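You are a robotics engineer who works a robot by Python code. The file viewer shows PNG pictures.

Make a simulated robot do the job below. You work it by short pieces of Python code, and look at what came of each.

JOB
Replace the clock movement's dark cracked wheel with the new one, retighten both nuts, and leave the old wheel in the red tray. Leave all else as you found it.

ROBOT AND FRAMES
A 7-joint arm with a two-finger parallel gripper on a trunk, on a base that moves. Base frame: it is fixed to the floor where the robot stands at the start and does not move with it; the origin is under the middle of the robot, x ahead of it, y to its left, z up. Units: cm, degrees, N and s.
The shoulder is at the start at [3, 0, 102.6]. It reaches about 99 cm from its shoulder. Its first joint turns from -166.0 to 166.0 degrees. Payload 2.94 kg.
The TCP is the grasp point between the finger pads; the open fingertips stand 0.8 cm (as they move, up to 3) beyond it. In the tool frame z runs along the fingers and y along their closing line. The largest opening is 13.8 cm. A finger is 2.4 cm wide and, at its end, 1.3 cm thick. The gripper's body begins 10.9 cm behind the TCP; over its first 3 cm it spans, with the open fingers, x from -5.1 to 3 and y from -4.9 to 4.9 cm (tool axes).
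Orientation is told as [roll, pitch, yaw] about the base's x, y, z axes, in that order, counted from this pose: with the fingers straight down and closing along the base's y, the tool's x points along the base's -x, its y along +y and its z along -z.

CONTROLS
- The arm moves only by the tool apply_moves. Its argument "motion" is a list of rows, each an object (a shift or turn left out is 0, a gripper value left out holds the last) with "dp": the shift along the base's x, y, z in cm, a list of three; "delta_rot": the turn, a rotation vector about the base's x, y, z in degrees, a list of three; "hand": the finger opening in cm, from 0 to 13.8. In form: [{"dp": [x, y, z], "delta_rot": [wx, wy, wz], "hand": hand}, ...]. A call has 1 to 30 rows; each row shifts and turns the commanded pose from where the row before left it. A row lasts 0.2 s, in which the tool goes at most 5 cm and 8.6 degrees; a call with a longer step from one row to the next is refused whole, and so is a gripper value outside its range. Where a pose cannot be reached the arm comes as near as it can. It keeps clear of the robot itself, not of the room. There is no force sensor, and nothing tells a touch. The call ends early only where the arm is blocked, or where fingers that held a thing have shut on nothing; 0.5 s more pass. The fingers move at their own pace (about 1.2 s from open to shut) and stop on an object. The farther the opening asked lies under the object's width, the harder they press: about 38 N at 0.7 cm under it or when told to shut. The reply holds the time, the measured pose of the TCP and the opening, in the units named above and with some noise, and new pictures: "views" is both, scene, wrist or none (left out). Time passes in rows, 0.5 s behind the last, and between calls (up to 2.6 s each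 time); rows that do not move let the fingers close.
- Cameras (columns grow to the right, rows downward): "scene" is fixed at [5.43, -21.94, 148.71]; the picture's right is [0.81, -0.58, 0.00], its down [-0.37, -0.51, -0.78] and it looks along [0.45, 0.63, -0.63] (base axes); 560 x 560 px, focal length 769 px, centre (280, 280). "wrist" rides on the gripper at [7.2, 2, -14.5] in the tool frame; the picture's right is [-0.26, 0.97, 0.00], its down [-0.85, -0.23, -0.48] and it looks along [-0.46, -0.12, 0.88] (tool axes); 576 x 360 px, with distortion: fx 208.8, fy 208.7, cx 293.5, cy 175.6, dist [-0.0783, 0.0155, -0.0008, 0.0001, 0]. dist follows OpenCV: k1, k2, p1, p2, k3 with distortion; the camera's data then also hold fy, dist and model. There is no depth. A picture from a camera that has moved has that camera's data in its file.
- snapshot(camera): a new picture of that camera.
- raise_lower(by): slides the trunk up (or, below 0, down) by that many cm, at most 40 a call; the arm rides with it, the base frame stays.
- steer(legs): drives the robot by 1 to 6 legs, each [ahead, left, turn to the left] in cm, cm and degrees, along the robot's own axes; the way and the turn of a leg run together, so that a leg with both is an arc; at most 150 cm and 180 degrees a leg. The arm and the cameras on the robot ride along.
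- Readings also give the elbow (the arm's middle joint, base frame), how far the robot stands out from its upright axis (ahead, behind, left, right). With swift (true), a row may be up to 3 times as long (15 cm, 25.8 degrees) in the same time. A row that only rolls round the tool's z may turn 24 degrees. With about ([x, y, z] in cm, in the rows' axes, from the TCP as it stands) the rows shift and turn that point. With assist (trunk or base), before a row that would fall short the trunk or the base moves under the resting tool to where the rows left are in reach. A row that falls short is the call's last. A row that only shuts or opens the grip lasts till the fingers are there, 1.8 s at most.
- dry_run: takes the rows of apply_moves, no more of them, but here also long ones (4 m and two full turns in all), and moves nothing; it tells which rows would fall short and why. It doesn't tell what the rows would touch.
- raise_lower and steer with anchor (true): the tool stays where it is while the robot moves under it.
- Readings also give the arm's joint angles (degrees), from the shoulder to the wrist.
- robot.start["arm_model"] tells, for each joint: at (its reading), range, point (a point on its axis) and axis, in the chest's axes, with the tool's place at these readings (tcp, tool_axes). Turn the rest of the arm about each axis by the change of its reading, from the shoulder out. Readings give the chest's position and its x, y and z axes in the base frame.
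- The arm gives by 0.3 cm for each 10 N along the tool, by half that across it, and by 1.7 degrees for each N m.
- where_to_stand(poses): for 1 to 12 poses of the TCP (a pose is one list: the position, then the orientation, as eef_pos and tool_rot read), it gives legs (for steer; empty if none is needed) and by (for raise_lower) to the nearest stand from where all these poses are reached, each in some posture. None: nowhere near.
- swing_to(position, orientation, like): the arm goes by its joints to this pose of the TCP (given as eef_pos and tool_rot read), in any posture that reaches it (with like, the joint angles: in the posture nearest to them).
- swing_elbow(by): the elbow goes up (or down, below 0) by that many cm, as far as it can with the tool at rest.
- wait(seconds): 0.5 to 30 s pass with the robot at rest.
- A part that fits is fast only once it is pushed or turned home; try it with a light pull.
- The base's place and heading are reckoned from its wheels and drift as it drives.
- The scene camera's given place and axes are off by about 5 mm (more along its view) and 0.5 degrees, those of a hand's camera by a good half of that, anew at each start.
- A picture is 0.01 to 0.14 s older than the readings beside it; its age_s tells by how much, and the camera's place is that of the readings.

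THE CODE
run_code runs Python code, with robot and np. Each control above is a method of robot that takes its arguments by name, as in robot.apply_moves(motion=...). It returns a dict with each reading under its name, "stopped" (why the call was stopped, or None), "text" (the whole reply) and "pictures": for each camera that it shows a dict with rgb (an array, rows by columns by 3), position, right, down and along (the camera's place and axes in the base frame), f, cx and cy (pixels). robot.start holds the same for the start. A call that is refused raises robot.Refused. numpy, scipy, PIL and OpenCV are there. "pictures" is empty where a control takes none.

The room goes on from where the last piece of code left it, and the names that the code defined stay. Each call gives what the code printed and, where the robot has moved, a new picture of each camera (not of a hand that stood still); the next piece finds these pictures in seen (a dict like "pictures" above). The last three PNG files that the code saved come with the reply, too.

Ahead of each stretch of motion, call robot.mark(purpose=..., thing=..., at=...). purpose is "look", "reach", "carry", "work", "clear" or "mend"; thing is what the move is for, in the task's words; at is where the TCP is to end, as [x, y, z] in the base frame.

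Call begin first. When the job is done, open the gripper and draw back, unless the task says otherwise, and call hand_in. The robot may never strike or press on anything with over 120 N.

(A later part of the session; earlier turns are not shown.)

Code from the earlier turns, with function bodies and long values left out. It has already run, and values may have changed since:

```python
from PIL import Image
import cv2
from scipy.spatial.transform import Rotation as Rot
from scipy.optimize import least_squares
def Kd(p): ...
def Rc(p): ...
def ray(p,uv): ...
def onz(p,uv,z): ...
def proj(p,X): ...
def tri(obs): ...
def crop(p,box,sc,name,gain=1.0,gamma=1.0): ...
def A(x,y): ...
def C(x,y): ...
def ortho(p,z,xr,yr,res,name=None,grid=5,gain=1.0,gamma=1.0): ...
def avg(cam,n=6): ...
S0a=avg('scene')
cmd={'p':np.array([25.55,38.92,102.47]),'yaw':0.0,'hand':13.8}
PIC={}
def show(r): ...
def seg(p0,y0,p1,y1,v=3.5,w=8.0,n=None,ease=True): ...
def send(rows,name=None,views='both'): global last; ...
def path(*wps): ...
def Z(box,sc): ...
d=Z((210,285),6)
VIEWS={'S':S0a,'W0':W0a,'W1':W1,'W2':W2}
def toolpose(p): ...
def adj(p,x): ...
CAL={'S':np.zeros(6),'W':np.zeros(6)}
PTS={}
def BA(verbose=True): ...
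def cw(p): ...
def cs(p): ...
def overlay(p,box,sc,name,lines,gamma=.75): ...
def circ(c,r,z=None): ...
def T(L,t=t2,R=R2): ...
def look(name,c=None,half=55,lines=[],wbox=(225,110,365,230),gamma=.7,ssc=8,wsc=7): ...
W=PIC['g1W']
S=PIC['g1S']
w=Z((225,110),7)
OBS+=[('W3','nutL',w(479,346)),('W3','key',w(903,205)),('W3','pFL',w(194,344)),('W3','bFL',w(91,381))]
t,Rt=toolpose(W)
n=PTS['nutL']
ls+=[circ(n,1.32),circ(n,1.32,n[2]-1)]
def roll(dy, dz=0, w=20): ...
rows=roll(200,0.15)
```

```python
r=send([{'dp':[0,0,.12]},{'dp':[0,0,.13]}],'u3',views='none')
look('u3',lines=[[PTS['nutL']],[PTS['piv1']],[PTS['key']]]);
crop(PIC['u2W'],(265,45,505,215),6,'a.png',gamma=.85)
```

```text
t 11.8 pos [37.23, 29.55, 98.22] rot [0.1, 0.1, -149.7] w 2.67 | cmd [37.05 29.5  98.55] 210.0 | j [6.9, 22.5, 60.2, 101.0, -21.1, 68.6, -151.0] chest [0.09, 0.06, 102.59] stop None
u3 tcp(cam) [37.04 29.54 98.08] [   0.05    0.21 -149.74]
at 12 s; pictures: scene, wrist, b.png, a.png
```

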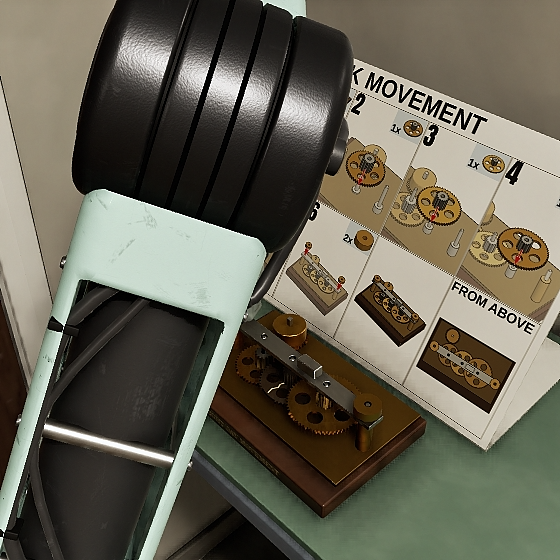

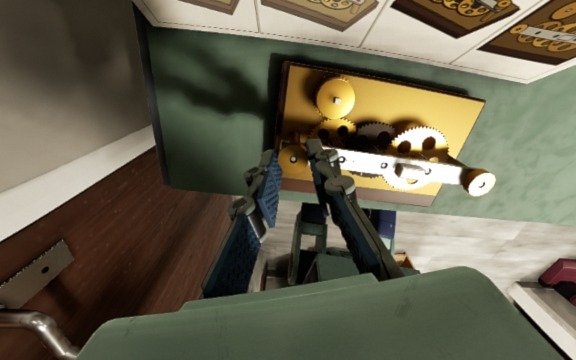

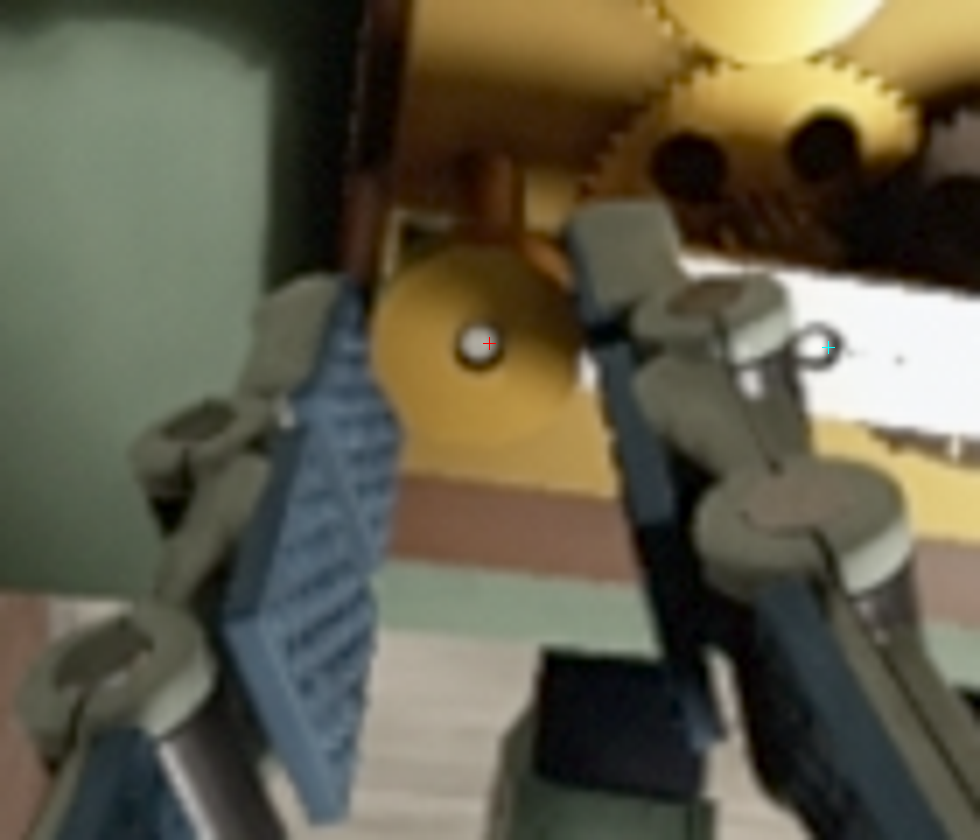

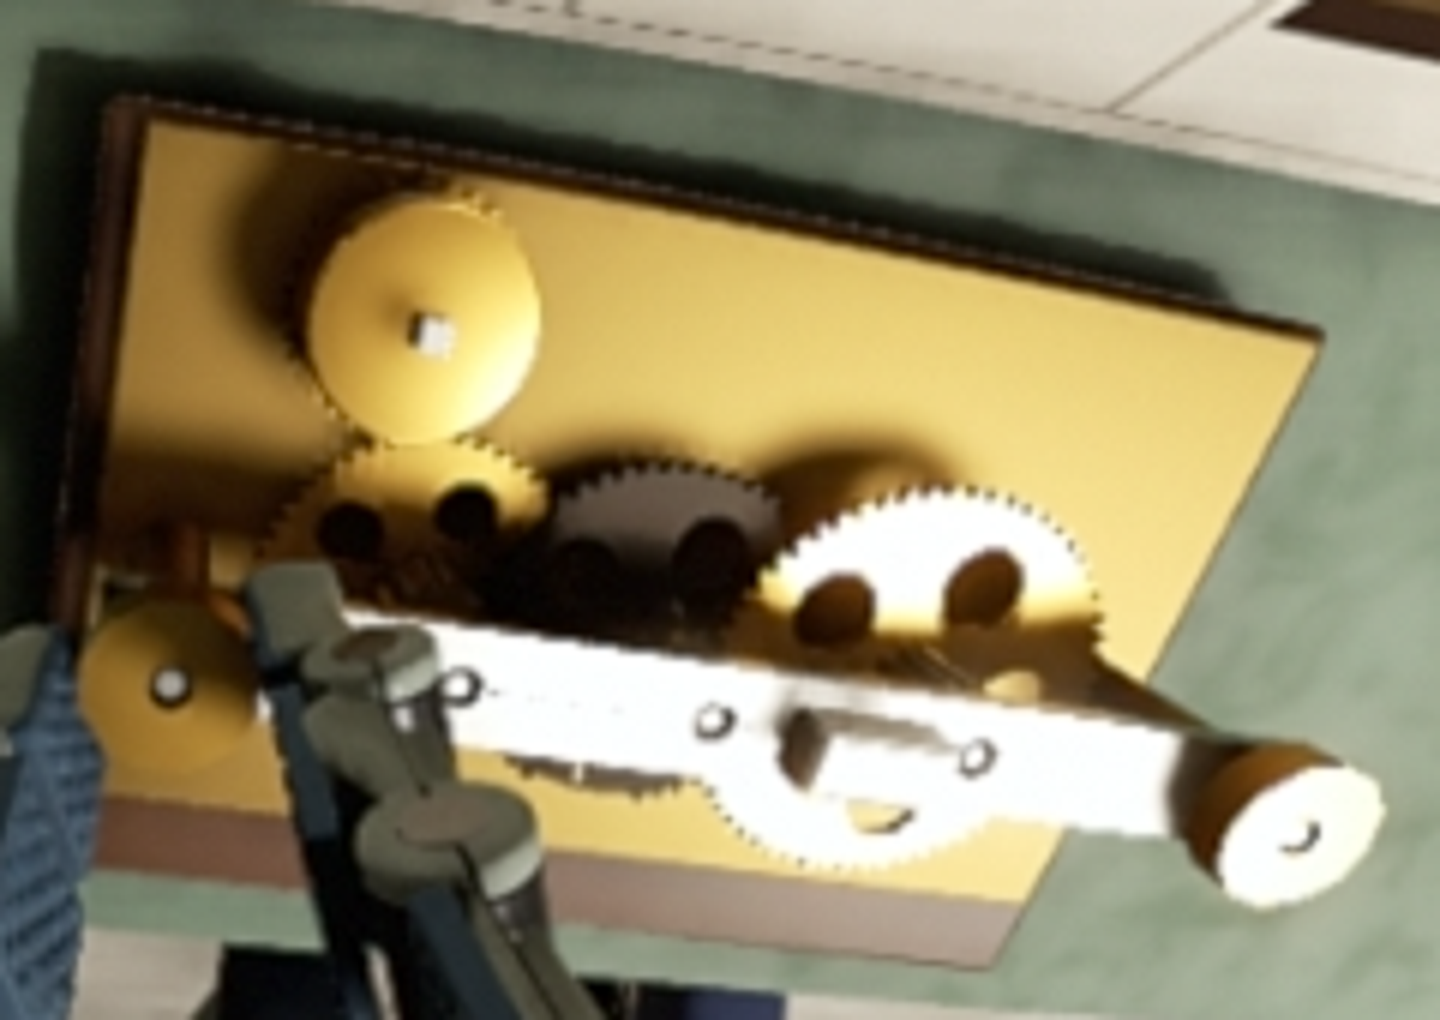

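```python
f=Z((40,40),4);g=Z((265,45),6)
VIEWS['W4']=PIC['u1W'];VIEWS['W5']=PIC['u2W']
OBS=[o for o in OBS if o[:2]!=('S','pBL')]
OBS+=[('W4','nutL',w(479,346)),('W4','piv1',w(146,372)),('W4','piv2',f(658,529)),('W4','piv3',f(492,565)),('W4','nutR',f(289,630)),('W4','pFL',f(1021,186)),('W4','pFR',f(298,382)),('W4','pBR',f(501,707)),('W4','bFL',f(1022,85)),('W4','bFR',f(249,308)),
('W5','nutL',w(479,344)),('W5','piv1',g(461,687)),('W5','piv2',g(714,721)),('W5','piv3',g(977,757)),('W5','nutR',g(1299,835)),('W5','pBL',g(149,120)),('W5','pBR',g(1319,344)),('W5','pFR',g(1017,903)),('W5','bFR',g(992,970)),('W5','key',g(435,341)),
('S','piv2',d(496,439)),('S','piv3',d(702,593)),('S','nutR',d(947,716))]
robot.mark(purpose='work',thing='left nut',at=[37.1,29.5,98.4])
rows=[{'dp':[0.05,0,-.3]},{'hand':4.0}]+roll(-320,0,23.5)+[{'hand':1.7}]
r=send(rows,'u4',views='none')
r=send(roll(320,0.25,22),'u5',views='none')
look('u5',lines=[[PTS['nutL']],[PTS['piv1']],[PTS['key']]]);
```

```text
t 16.5 pos [37.25, 29.48, 98.33] rot [0.3, -0.3, -110.2] w 2.63 | cmd [37.1  29.5  98.25] -110.0 | j [-35.2, 13.8, 6.8, 100.5, -2.0, 65.9, 152.8] chest [0.06, 0.04, 102.61] stop None
t 20.1 pos [37.26, 29.49, 98.36] rot [0.1, 0.3, -149.6] w 2.63 | cmd [37.1 29.5 98.5] 210.0 | j [6.8, 22.6, 60.2, 100.7, -21.2, 68.8, -151.0] chest [0.07, 0.05, 102.63] stop None
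u5 tcp(cam) [37.23 29.56 98.35] [   0.05    0.39 -149.77]
at 20 s; pictures: scene, wrist, a.png, b.png
```

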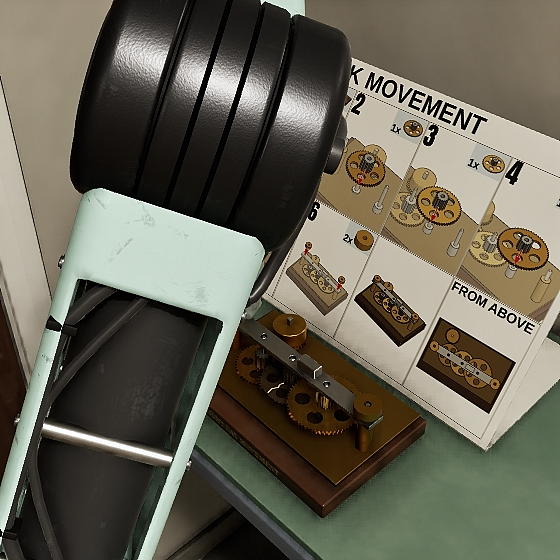

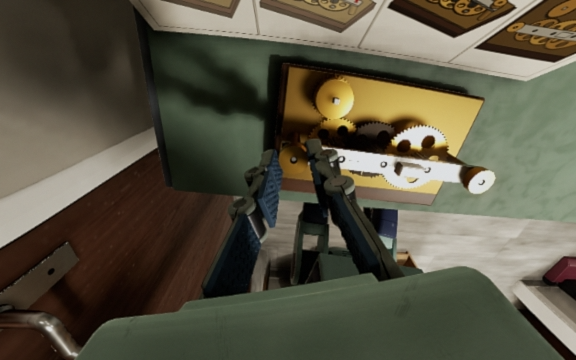

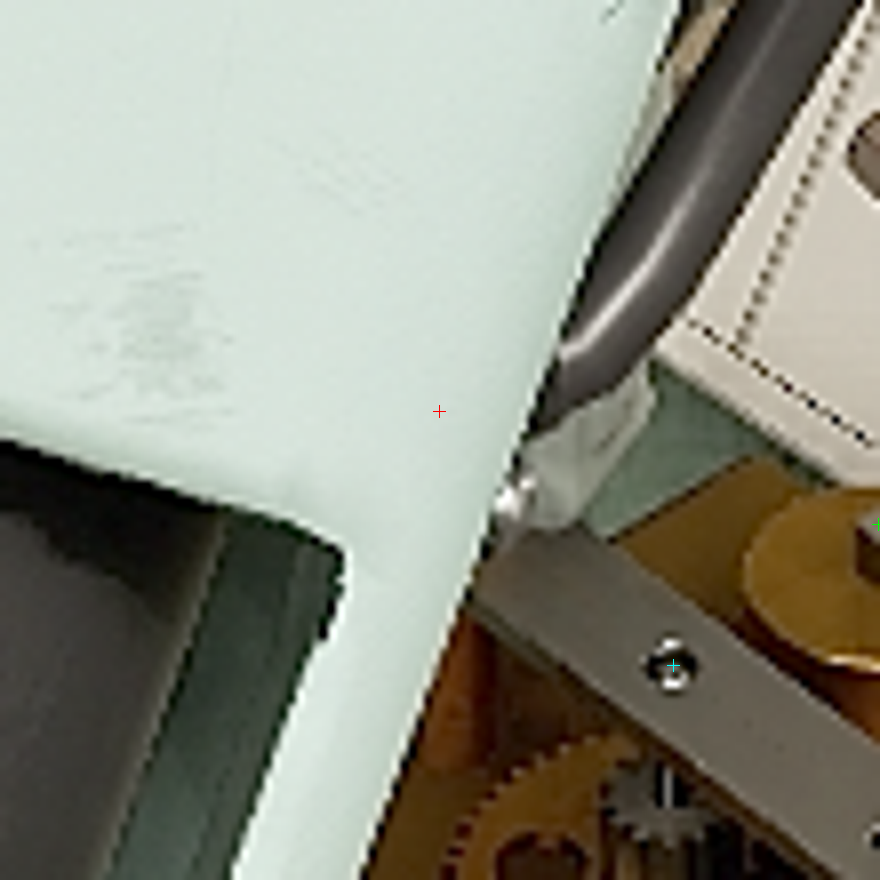

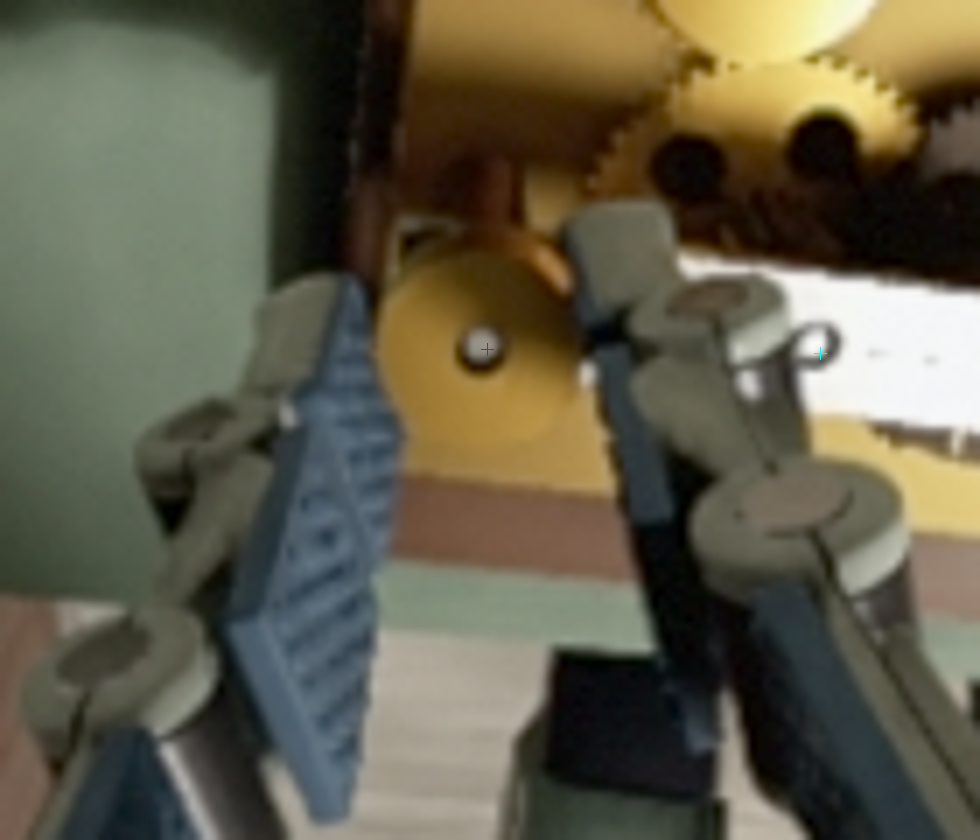

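```python
r=send([{'dp':[0,0,.15]},{'dp':[0,0,.15]}],'u6',views='none')
look('u6',lines=[[PTS['nutL']],[PTS['piv1']],[PTS['key']]]);
import os; os.remove('a.png')
```

```text
t 20.5 pos [37.25, 29.49, 98.37] rot [0.0, 0.3, -149.6] w 2.63 | cmd [37.1 29.5 98.8] 210.0 | j [6.9, 22.4, 60.3, 100.8, -21.1, 68.8, -151.1] chest [0.13, 0.09, 102.63] stop None
u6 tcp(cam) [37.23 29.57 98.35] [   0.04    0.36 -149.75]
at 21 s; pictures: scene, wrist, b.png
```

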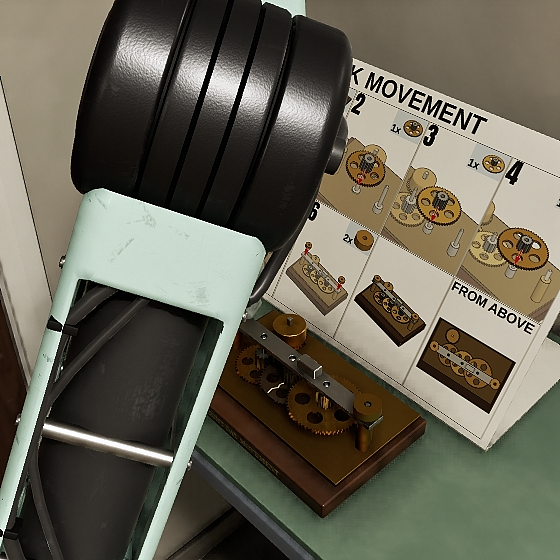

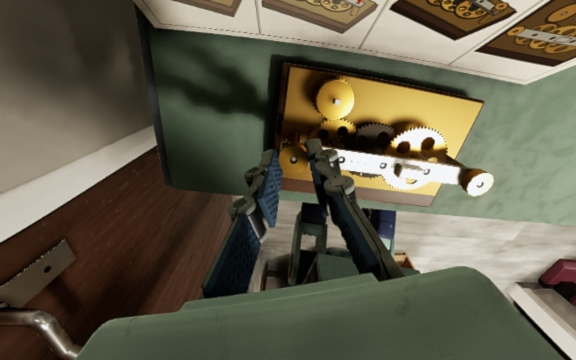

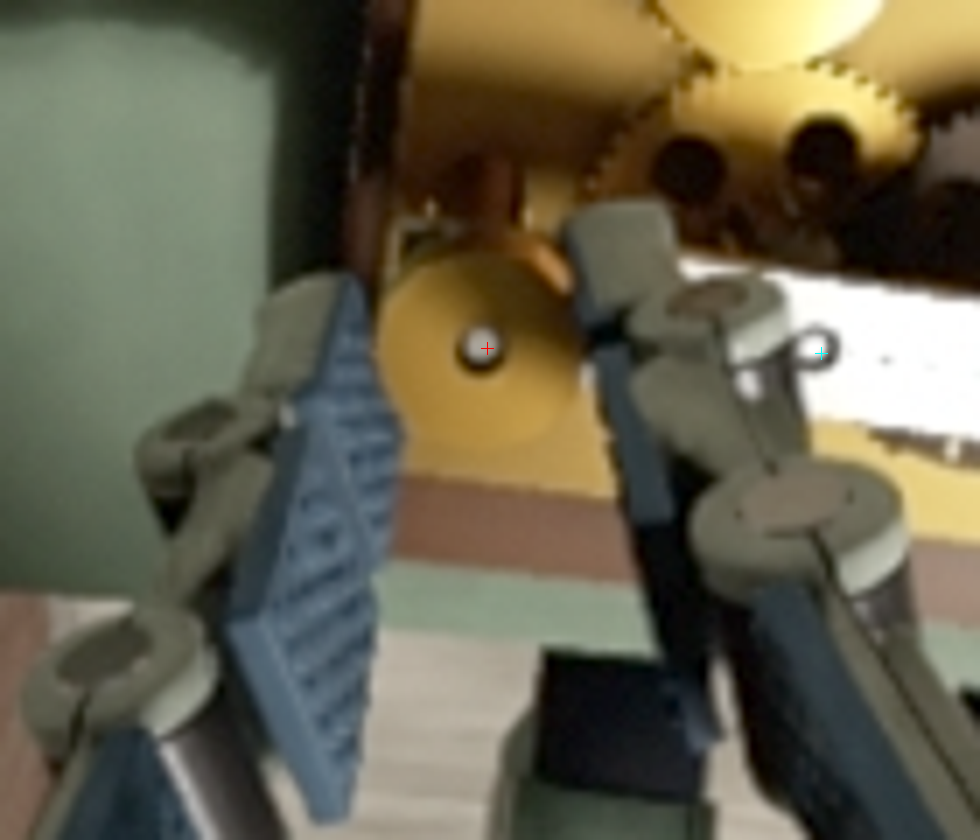

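```python
def shift(p,q,c,h=10):
    a=cv2.cvtColor(p['rgb'],cv2.COLOR_RGB2GRAY).astype(np.float32);b=cv2.cvtColor(q['rgb'],cv2.COLOR_RGB2GRAY).astype(np.float32)
    x,y=int(round(c[0])),int(round(c[1]));t=a[y-h:y+h+1,x-h:x+h+1]
    M=np.array([[1,0,x-h],[0,1,y-h]],np.float32)
    try:
        cc,M=cv2.findTransformECC(t,b,M,cv2.MOTION_TRANSLATION,(3,100,1e-6),None,3)
        return np.array([M[0,2]-(x-h),M[1,2]-(y-h),cc])
    except Exception as ex: return None
def basechk(S):
    for n,c in [('bFR',(323,509)),('nutR',(367,403)),('piv3',(326,383)),('piv1',(264,336)),('pBR',(422,420)),('key',(290,321)),('bFL',(174,376))]: print(n,shift(S0a,S,c),end='; ')
    print()
for n in ('g1S','u1S','u2S','u3S','u5S','u6S'): print(n);basechk(PIC[n])
```

```text
g1S
bFR [0.02 0.   1.  ]; nutR [ 0.05 -0.04  0.99]; piv3 [-0.02 -0.08  0.96]; piv1 [-0.15  0.06  0.99]; pBR [-0.15  0.11  0.99]; key [-0.19  0.02  0.99]; bFL [-0.08  0.1   1.  ]; 
u1S
bFR [-0.   -0.02  1.  ]; nutR [ 0.03 -0.12  0.98]; piv3 [0.05 0.06 0.93]; piv1 [-0.04  0.08  0.94]; pBR [-0.18  0.09  0.99]; key [-0.22  0.01  0.99]; bFL [-0.1   0.17  1.  ]; 
u2S
bFR [-0.01 -0.    1.  ]; nutR [-0.03 -0.13  0.97]; piv3 [0.01 0.12 0.95]; piv1 [-0.11  0.08  0.95]; pBR [-0.27  0.07  0.99]; key [-0.27  0.    0.99]; bFL [ 3.04 -8.43  0.81]; 
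u3S
bFR [-0.02 -0.03  1.  ]; nutR [-0.01 -0.17  0.97]; piv3 [-0.01  0.09  0.95]; piv1 [-0.12  0.09  0.95]; pBR [-0.3   0.07  0.99]; key [-0.31 -0.02  0.99]; bFL [ 0.81 -9.97  0.8 ]; 
u5S
bFR [-0.11 -0.03  1.  ]; nutR [-0.05 -0.15  0.96]; piv3 [-0.27 -0.1   0.96]; piv1 [-0.37  0.08  0.96]; pBR [-0.35  0.01  0.99]; key [-0.34 -0.02  0.99]; bFL [ -0.74 -12.36   0.82]; 
u6S
bFR [-0.09 -0.03  1.  ]; nutR [-0.07 -0.11  0.96]; piv3 [-0.26 -0.1   0.96]; piv1 [-0.37  0.06  0.96]; pBR [-0.38 -0.02  0.99]; key [-0.34 -0.02  0.99]; bFL [  0.35 -11.85   0.81];
at 21 s; pictures: none, as the robot has not moved
```

```python
W,S=look('u7');os.remove('a.png');os.remove('b.png')
print(W['age_s'],shift(PIC['u6W'],W,(384,166)),shift(PIC['u6W'],W,(336,101)))
import inspect
def BA(noise=(.06,.06,.06,.08,.08,.3)):
    names=sorted({o[1] for o in OBS});vs=[v for v in VIEWS if v[0]=='W']
    X0=[tri([(VIEWS[v],uv) for v,n,uv in OBS if n==m])[0] for m in names]
    nv=len(vs)
    def wob(p,x):
        t,Rt=toolpose(p);q=dict(p);D=Rot.from_rotvec(np.radians(x[3:])).as_matrix()
        q['position']=t+x[:3]+D@(p['position']-t);q['right'],q['down'],q['along']=Rc(p)@D.T;return q
    def f(x):
        cams={v:(adj(wob(VIEWS[v],x[12+6*vs.index(v):18+6*vs.index(v)]),x[6:12]) if v[0]=='W' else adj(VIEWS[v],x[:6])) for v in VIEWS}
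        P=x[12+6*nv:].reshape(-1,3)
        r=[(proj(cams[v],P[names.index(n)])[0]-uv)/.35 for v,n,uv in OBS]
        pz=[P[names.index(n)][2] for n in ('pFL','pFR','pBL','pBR')]
        return np.concatenate(r+[x[:6]/np.array([.4,.4,.7,.4,.4,.4]),x[6:12]/np.array([.22,.22,.35,.25,.25,.25]),x[12:12+6*nv]/np.tile(noise,nv),(np.array(pz)-np.mean(pz))/.02])
    so=least_squares(f,np.concatenate([np.zeros(12+6*nv),np.ravel(X0)]),loss='soft_l1',f_scale=2)
    x=so.x;sd=np.sqrt(np.diag(np.linalg.inv(so.jac.T@so.jac)))
    CAL['S']=x[:6];CAL['W']=x[6:12]
    print('S',x[:6],sd[:6]);print('W',x[6:12],sd[6:12])
    for i,v in enumerate(vs): print(v,x[12+6*i:18+6*i])
    for i,n in enumerate(names):
        PTS[n]=x[12+6*nv+3*i:15+6*nv+3*i];print(n,PTS[n],sd[12+6*nv+3*i:15+6*nv+3*i])
    rr=so.fun[:2*len(OBS)].reshape(-1,2)*.35;print('rms px',np.sqrt((rr**2).mean()))
    for o,q in zip(OBS,rr):
        if np.linalg.norm(q)>.8: print('  ',o[:2],q)
BA()
```

```text
u7 tcp(cam) [37.23 29.57 98.35] [   0.04    0.36 -149.75]
0.127 [-0.23  0.11  0.98] [-0.01  0.02  1.  ]
S [-0.01  0.06 -0.74  0.19 -0.32  0.43] [0.27 0.3  0.45 0.22 0.19 0.19]
W [-0.11  0.03  0.13  0.05 -0.26  0.01] [0.05 0.14 0.25 0.11 0.12 0.17]
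W0 [ 0.05  0.01  0.04 -0.02 -0.03  0.2 ]
W1 [-0.   -0.06  0.01 -0.01 -0.    0.33]
W2 [ 0.01  0.07 -0.03  0.04 -0.    0.2 ]
W3 [-0.08 -0.01 -0.01  0.   -0.01 -0.23]
W4 [-0.02  0.04 -0.02  0.02  0.03 -0.3 ]
W5 [ 0.04 -0.05  0.01 -0.05  0.02  0.  ]
bFL [29.6  30.52 89.43] [0.05 0.04 0.32]
bFR [32.48  8.13 89.51] [0.08 0.13 0.32]
key [42.42 26.89 93.19] [0.06 0.05 0.31]
nutL [37.15 29.54 95.97] [0.04 0.04 0.3 ]
nutR [39.47 10.94 95.94] [0.08 0.12 0.3 ]
pBL [44.14 31.74 90.06] [0.07 0.06 0.32]
pBR [46.72 10.45 90.06] [0.11 0.13 0.32]
pFL [31.86 30.24 90.07] [0.04 0.04 0.32]
pFR [34.57  9.   90.05] [0.08 0.13 0.32]
piv1 [37.72 24.98 94.59] [0.04 0.05 0.3 ]
piv2 [38.24 20.75 94.58] [0.05 0.07 0.3 ]
piv3 [38.85 16.06 94.57] [0.07 0.09 0.3 ]
rms px 0.22915840367177898
   ('W5', 'pFR') [1.22 0.05]
at 21 s; pictures: none, as the robot has not moved
```

```python
robot.mark(purpose='work',thing='left nut',at=[37.15,29.53,98.6])
rows=[{'dp':[0.03,0.02,-.45]},{'hand':4.0}]+roll(-320,0,23.5)+[{'hand':1.7}]
r=send(rows,'u8',views='none')
look('u8');os.rename('a.png','c.png')
rows=roll(320,0.2,22);rows[-1]['dp'][2]+=.3
r=send(rows,'u9',views='none')
look('u9',lines=[[PTS['nutL']],[PTS['piv1']],[PTS['key']]]);os.remove('a.png')
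```

```text
t 25.2 pos [37.15, 29.61, 98.43] rot [0.1, 0.1, -109.8] w 2.65 | cmd [37.13 29.52 98.35] -110.0 | j [-34.8, 13.7, 7.0, 100.6, -1.7, 65.7, 152.2] chest [0.02, 0.11, 102.69] stop None
u8 tcp(cam) [37.14 29.55 98.35] [   0.01    0.12 -109.81]
t 28.8 pos [37.17, 29.52, 98.54] rot [0.2, -0.1, -150.1] w 2.65 | cmd [37.13 29.52 98.85] 210.0 | j [6.4, 22.3, 59.5, 100.4, -20.6, 69.2, -151.1] chest [0.06, 0.15, 102.64] stop None
u9 tcp(cam) [37.07 29.58 98.39] [   0.12   -0.03 -150.14]
at 29 s; pictures: scene, wrist, c.png, b.png
```

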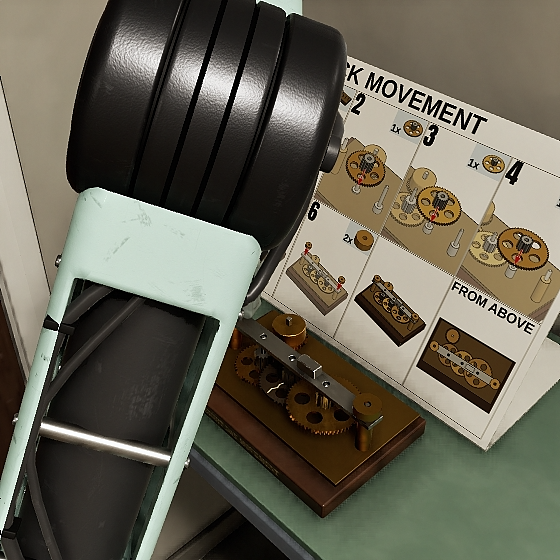

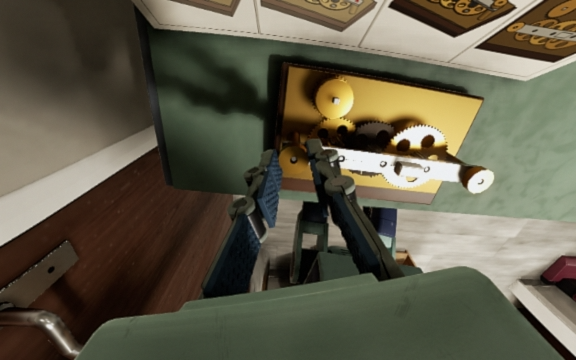

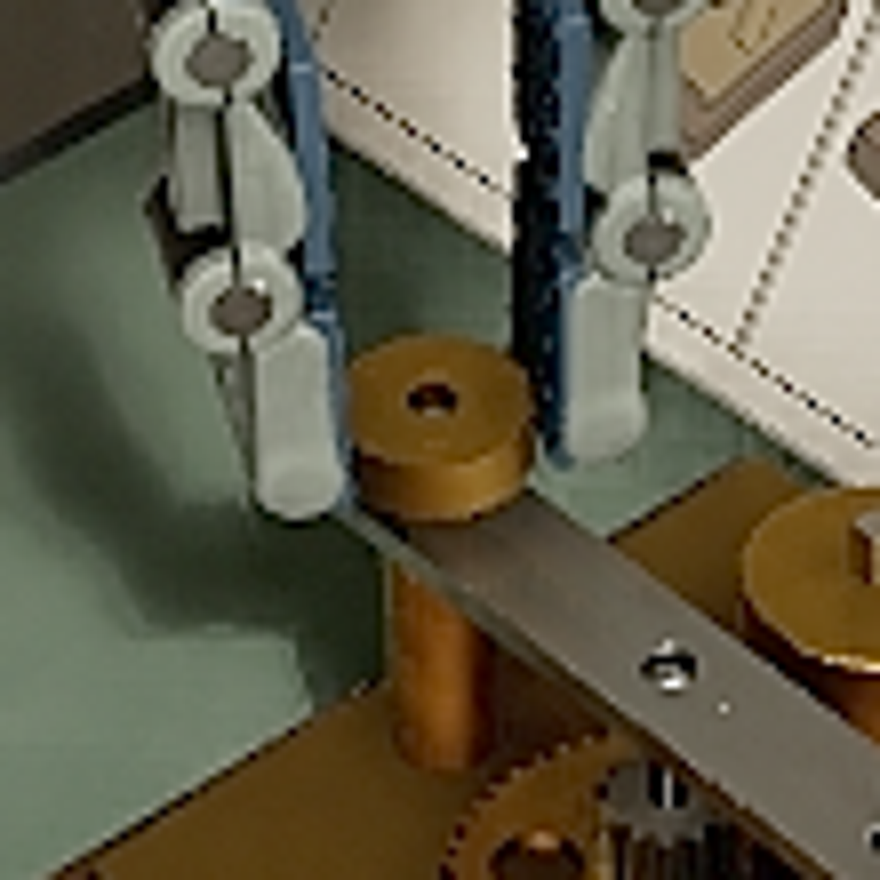

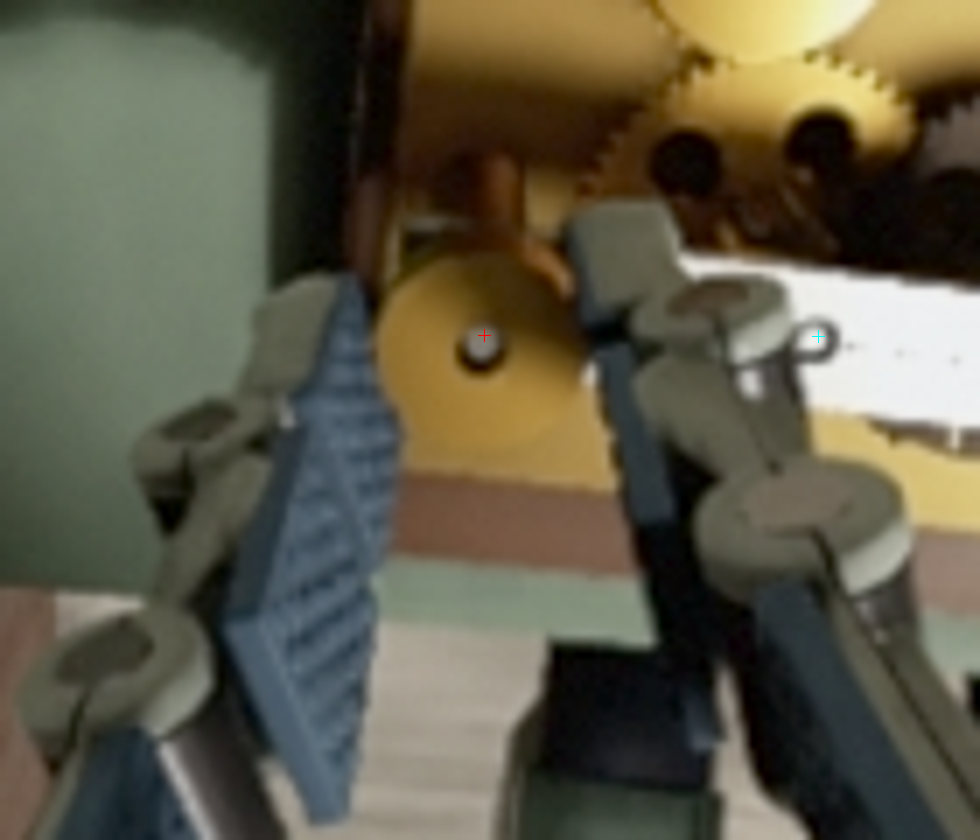

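```python
ims=[]
for n in ('g1S','u8S'):
    a_=(np.clip((PIC[n]['rgb']/255.)**.65,0,1)*255).astype(np.uint8)
    ims.append(np.array(Image.fromarray(a_).crop((210,285,270,350)).resize((720,780),Image.BICUBIC)))
Image.fromarray(np.hstack(ims)).save('a.png')
n=PTS['nutL'];print(proj(cs(S0a),[n,n+[0,0,1]]))
print(shift(PIC['g1S'],PIC['u8S'],(236,316),5),shift(PIC['g1S'],PIC['u8S'],(235,296),4))
ims=[]
for n in ('g1W','u2W','u5W','u9W'):
    a_=(np.clip((PIC[n]['rgb']/255.)**.7,0,1)*255).astype(np.uint8)
    ims.append(np.array(Image.fromarray(a_).crop((284,150,304,170)).resize((360,360),Image.BICUBIC)))
Image.fromarray(np.hstack(ims)).save('b.png')
```

```text
[[234.49 303.82]
 [234.22 296.58]]
[-0.63 -1.2   0.98] [-1.56 -0.65  0.97]
at 29 s; pictures: a.png, b.png
```

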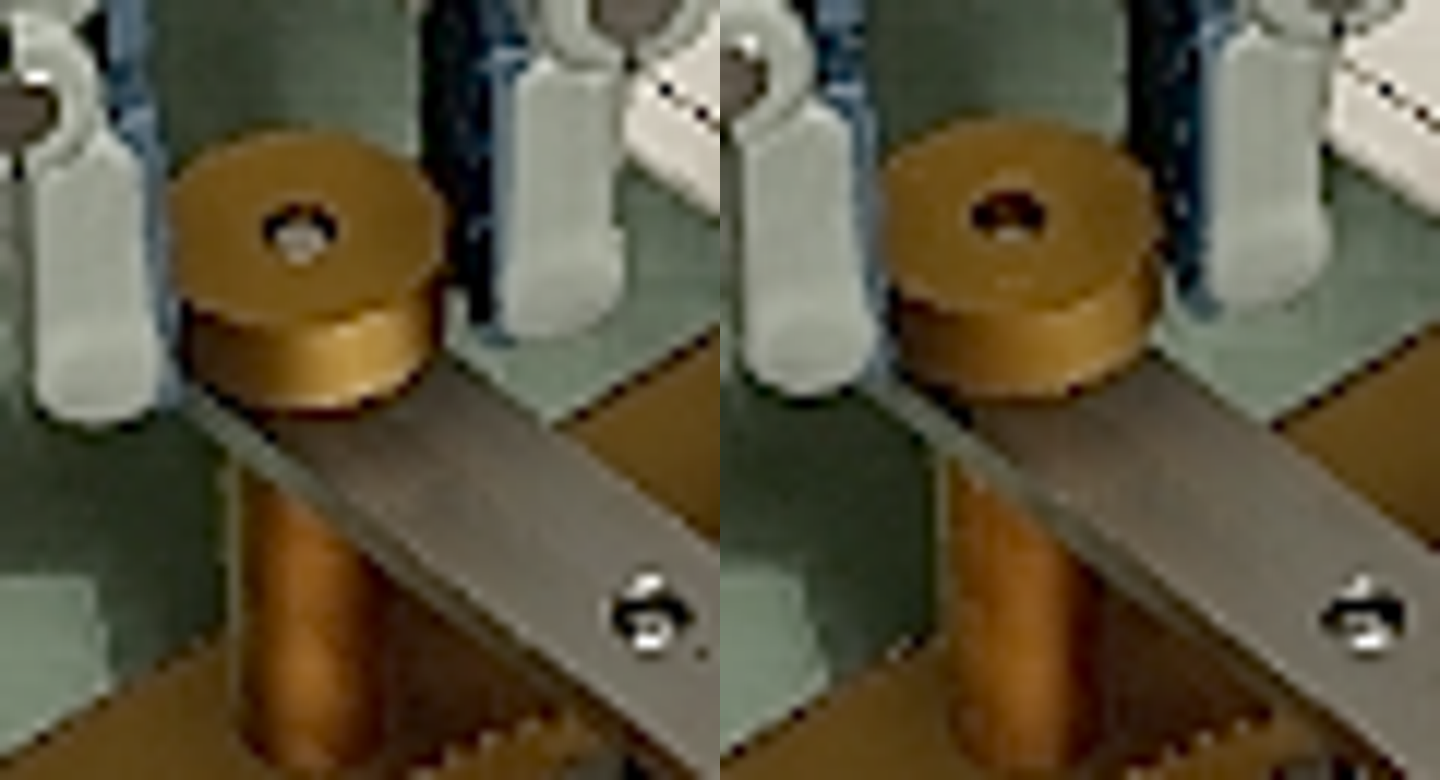

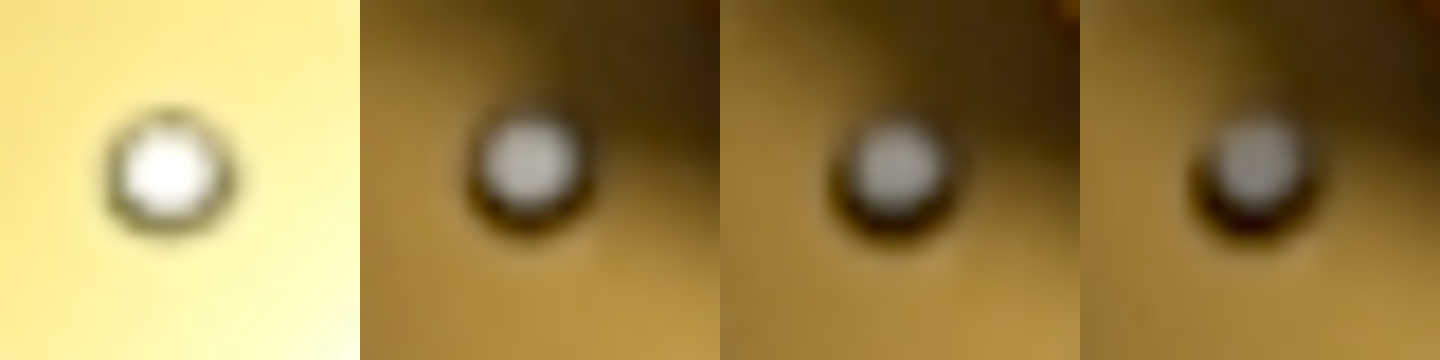

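```python
def zmeas(r,W): return (r['eef_pos'][2]+toolpose(W)[0][2])/2
def stroke_out(name,xy,zg,pull=.45,deg=320):
    d0=np.array([xy[0],xy[1],zg])-cmd['p']
    r=send([{'dp':(d0*.7).tolist()},{'hand':4.0}]+[dict(q,**({'dp':(d0*.3).tolist()} if i==0 else {})) for i,q in enumerate(roll(-deg,0,23.5))]+[{'hand':1.7}],name+'a',views='both')
    z0=zmeas(r,r['pictures']['wrist'])
    r=send(roll(deg,pull+.09,22),name+'b',views='both')
    z1=zmeas(r,r['pictures']['wrist']);print('   rise %.2f, under aim %.2f'%(z1-z0,cmd['p'][2]-z1))
    basechk(r['pictures']['scene'])
    return z1-z0,cmd['p'][2]-z1
robot.mark(purpose='work',thing='left nut',at=[37.15,29.53,98.8])
stroke_out('u10',(37.15,29.53),98.33)
look('u10');os.remove('a.png')
```

```text
t 33.5 pos [37.02, 29.63, 98.47] rot [-0.3, -0.1, -109.8] w 2.65 | cmd [37.15 29.53 98.33] -110.0 | j [-35.1, 13.9, 6.7, 100.3, -1.5, 66.2, 152.0] chest [0.01, 0.11, 102.66] stop None
t 37.1 pos [37.21, 29.48, 98.53] rot [-0.1, 0.0, -150.0] w 2.65 | cmd [37.15 29.53 98.87] 210.0 | j [4.7, 21.3, 56.8, 100.5, -19.1, 68.5, -152.5] chest [0.06, 0.13, 102.72] stop None
   rise 0.12, under aim 0.37
bFR [-0.27 -0.26  0.99]; nutR [-0.32 -0.26  0.69]; piv3 [-0.72 -0.21  0.97]; piv1 [-0.93 -0.11  0.94]; pBR [-0.86 -0.33  0.99]; key [-0.92 -0.32  0.98]; bFL None; 
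u10 tcp(cam) [37.2  29.6  98.47] [  -0.05   -0.02 -150.05]
at 37 s; pictures: scene, wrist, b.png
```

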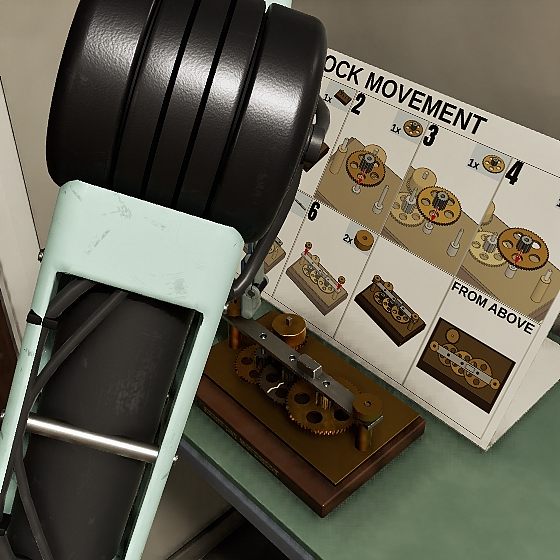

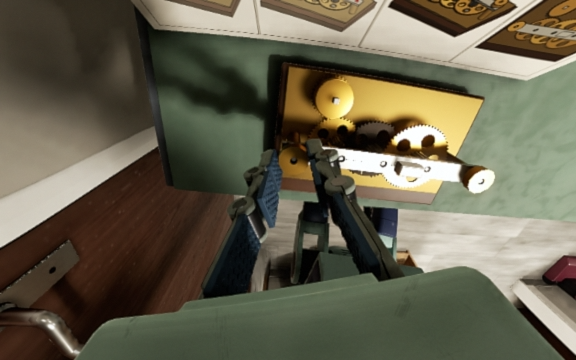

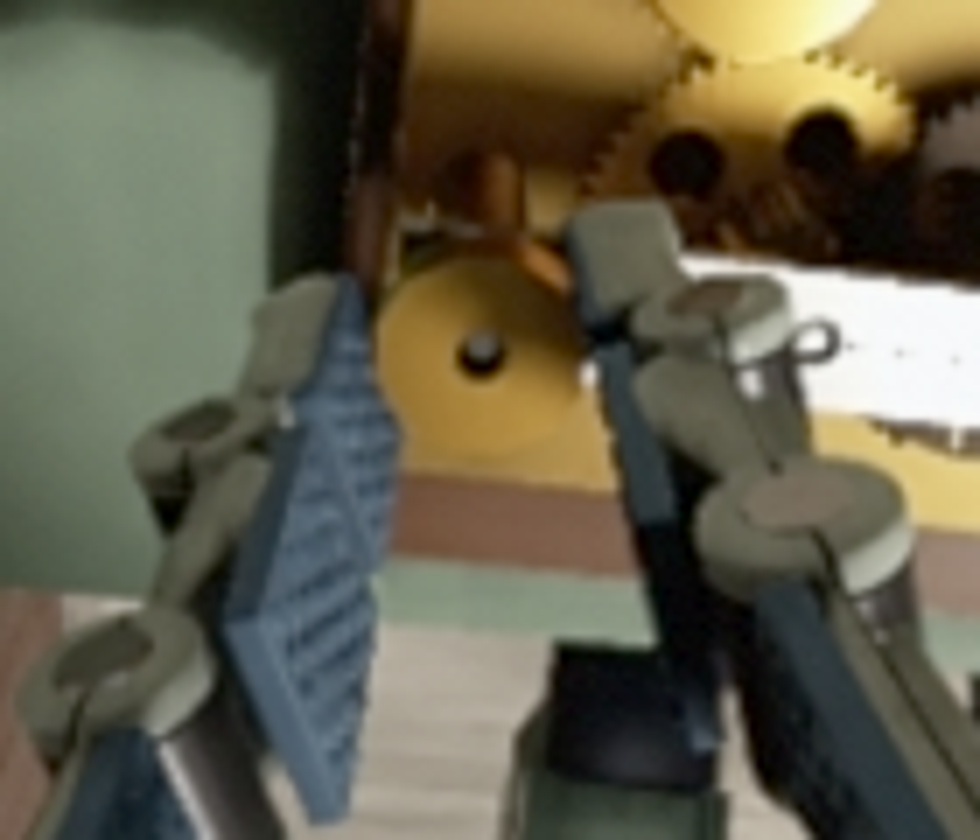

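```python
nL=4
for i in range(3):
    rise,under=stroke_out('u1%d'%(i+1),(37.12,29.52),98.0+0.089*nL,pull=.4);nL+=1
    if rise>.27 or under<.15: break
print('strokes',nL)
look('u14');
```

```text
t 41.7 pos [37.13, 29.51, 98.45] rot [-0.2, 0.2, -110.2] w 2.65 | cmd [37.12 29.52 98.36] -110.0 | j [-36.2, 13.6, 5.4, 100.7, -1.2, 65.7, 152.1] chest [0.02, 0.1, 102.73] stop None
t 45.3 pos [37.18, 29.51, 98.84] rot [0.2, 0.2, -149.8] w 2.61 | cmd [37.12 29.52 98.85] 210.0 | j [4.0, 20.7, 56.0, 100.1, -18.6, 69.0, -153.2] chest [0.03, 0.11, 102.66] stop None
   rise 0.48, under aim -0.01
bFR [-0.28 -0.31  0.99]; nutR [-0.49 -0.5   0.71]; piv3 [-0.66 -0.23  0.96]; piv1 [-0.99 -0.06  0.95]; pBR [-0.92 -0.38  0.99]; key [-0.78 -0.15  0.99]; bFL None; 
strokes 5
u14 tcp(cam) [37.3  29.51 98.87] [   0.17    0.2  -149.87]
at 45 s; pictures: scene, wrist, a.png, b.png
```

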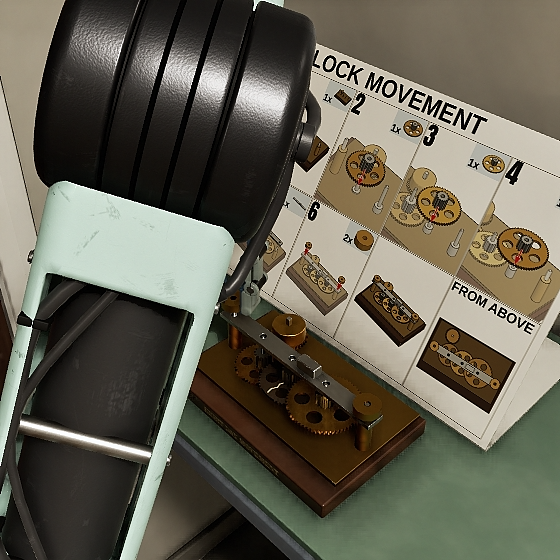

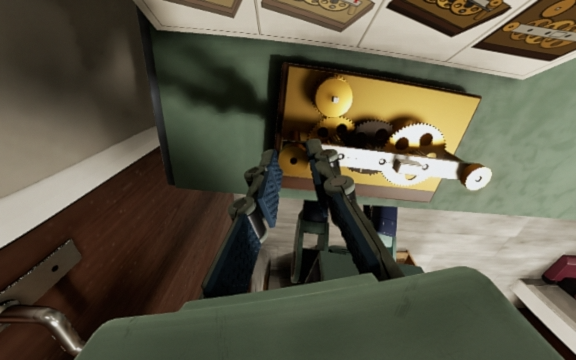

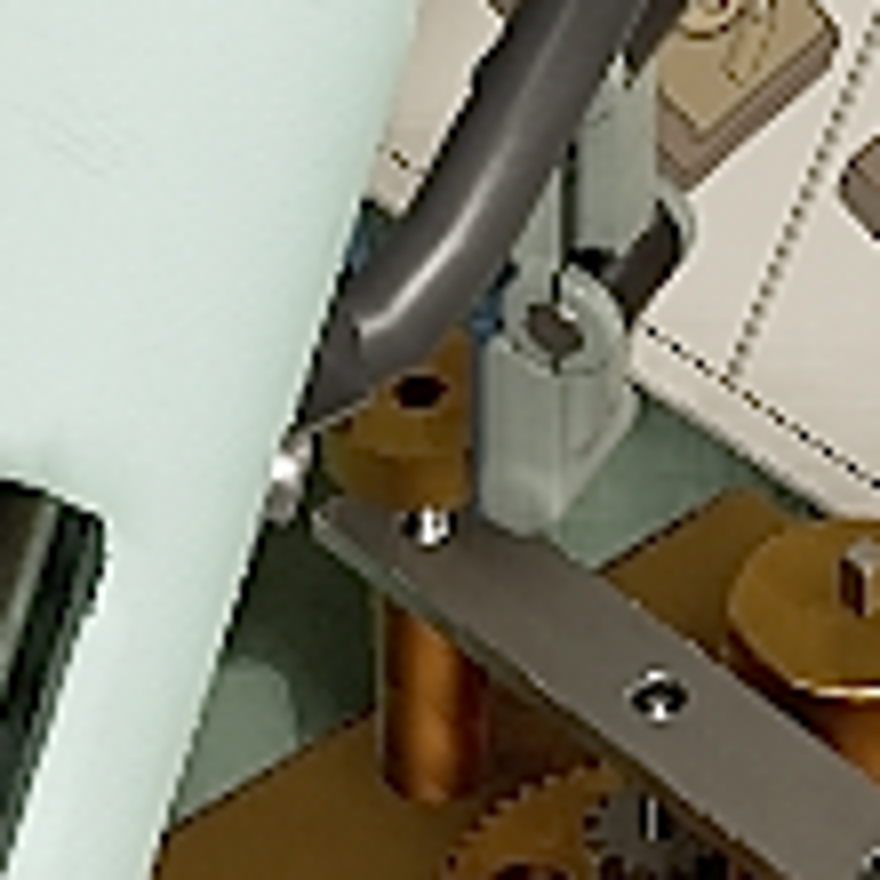

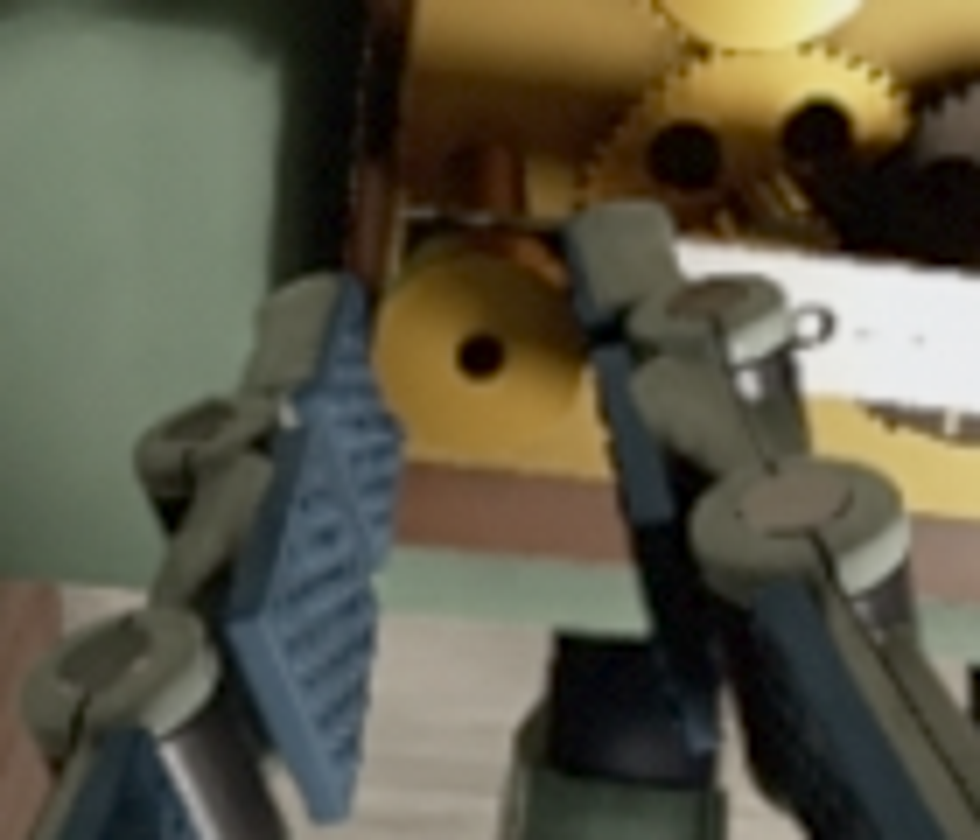

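```python
Sc=cs(S0a)
def zfit(p,xy,uv):
    zs=np.arange(80,100,.01);P=np.c_[np.tile(xy,(len(zs),1)),zs];e_=np.linalg.norm(proj(p,P)-uv,axis=1);return zs[e_.argmin()],e_.min()
print('table z',zfit(Sc,PTS['bFR'][:2],A(653,991)),zfit(Sc,PTS['bFL'][:2],A(53,455)))
robot.mark(purpose='carry',thing='left nut',at=[36,36.5,90.7])
r=send(path({'p':[37.12,29.52,100.6],'v':1.0},{'p':[36,36.3,100.0],'yaw':175,'ease':False},{'p':[36,36.5,92.3],'yaw':130}),'c1',views='none')
look('c1');
```

```text
table z (np.float64(87.6300000000039), np.float64(0.7524239075141107)) (np.float64(87.66000000000392), np.float64(0.3700555187254289))
t 48.5 pos [36.06, 36.62, 92.18] rot [0.1, -0.1, 130.3] w 2.61 | cmd [36.  36.5 92.3] 130.0 | j [-20.5, 27.3, 36.0, 97.1, -17.6, 61.5, -68.2] chest [0.03, 0.12, 102.66] stop None
c1 tcp(cam) [36.15 36.54 92.12] [  0.08  -0.12 130.19]
at 49 s; pictures: scene, wrist, a.png, b.png
```

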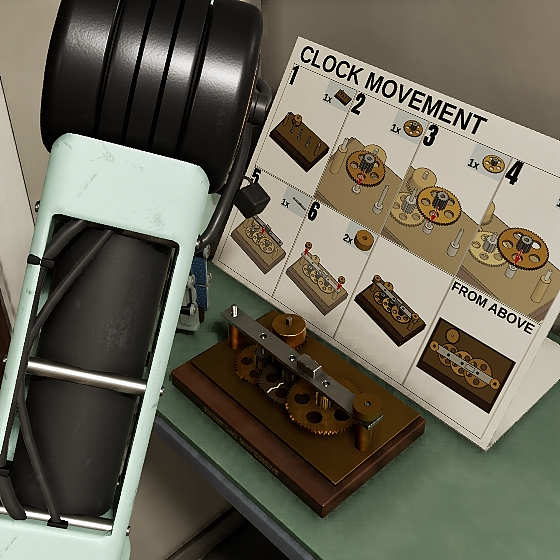

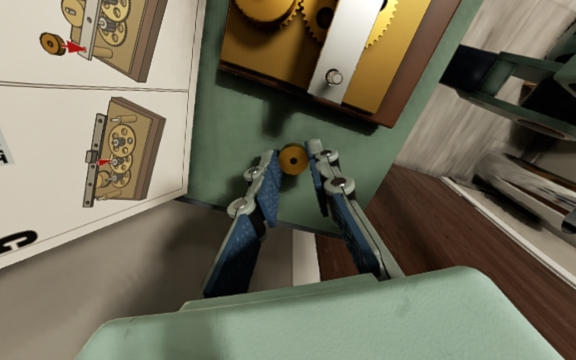

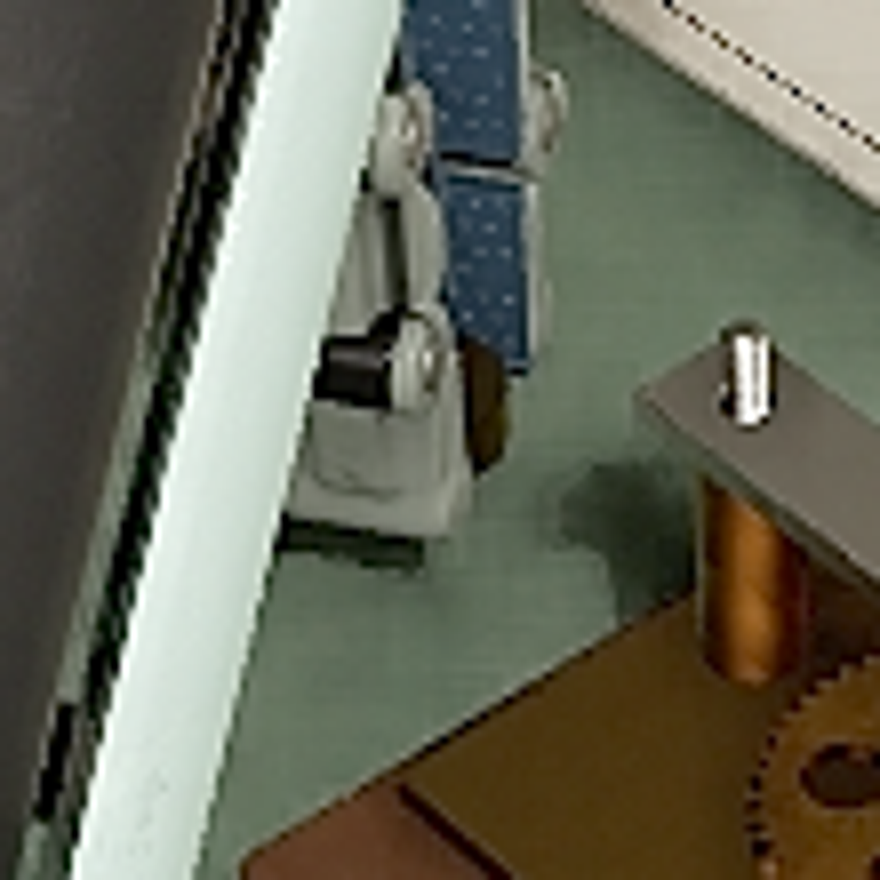

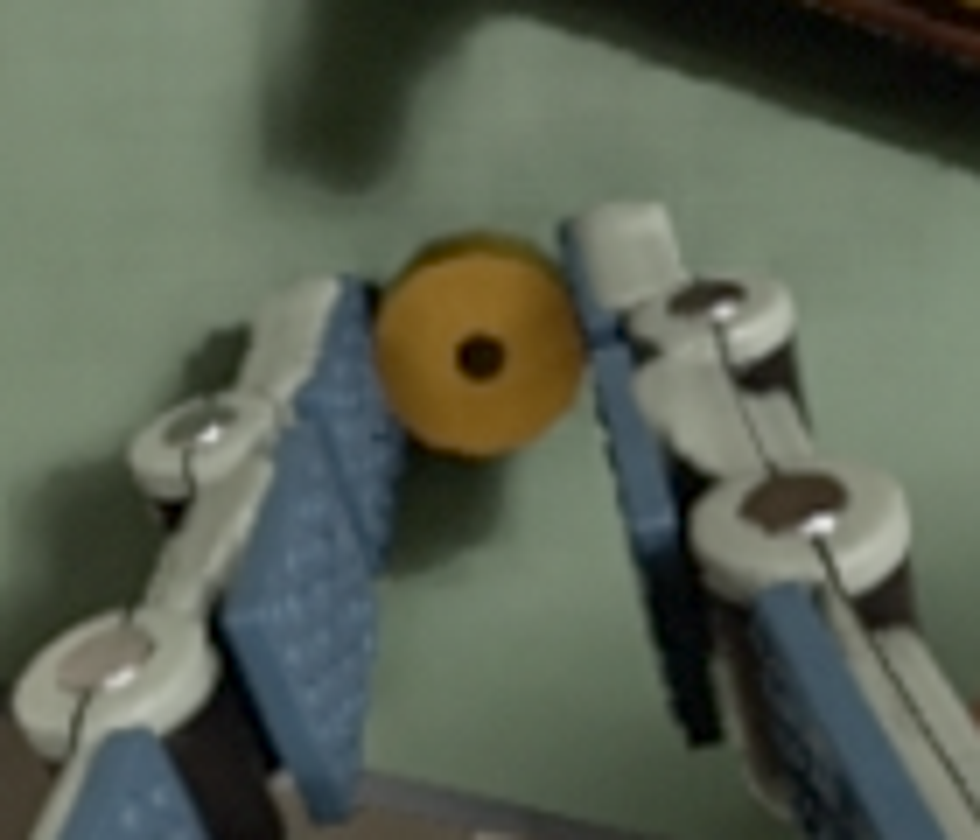

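```python
r=send(path({'p':[36,36.5,90.5],'n':4}),'c2',views='none')
look('c2');
```

```text
t 49.6 pos [35.98, 36.62, 90.68] rot [-0.1, -0.3, 129.8] w 2.61 | cmd [36.  36.5 90.5] 130.0 | j [-20.9, 28.2, 35.4, 98.4, -18.4, 59.2, -67.2] chest [-0.01, 0.08, 102.67] stop None
c2 tcp(cam) [36.21 36.5  90.6 ] [ -0.12  -0.16 129.77]
at 50 s; pictures: scene, wrist, a.png, b.png
```

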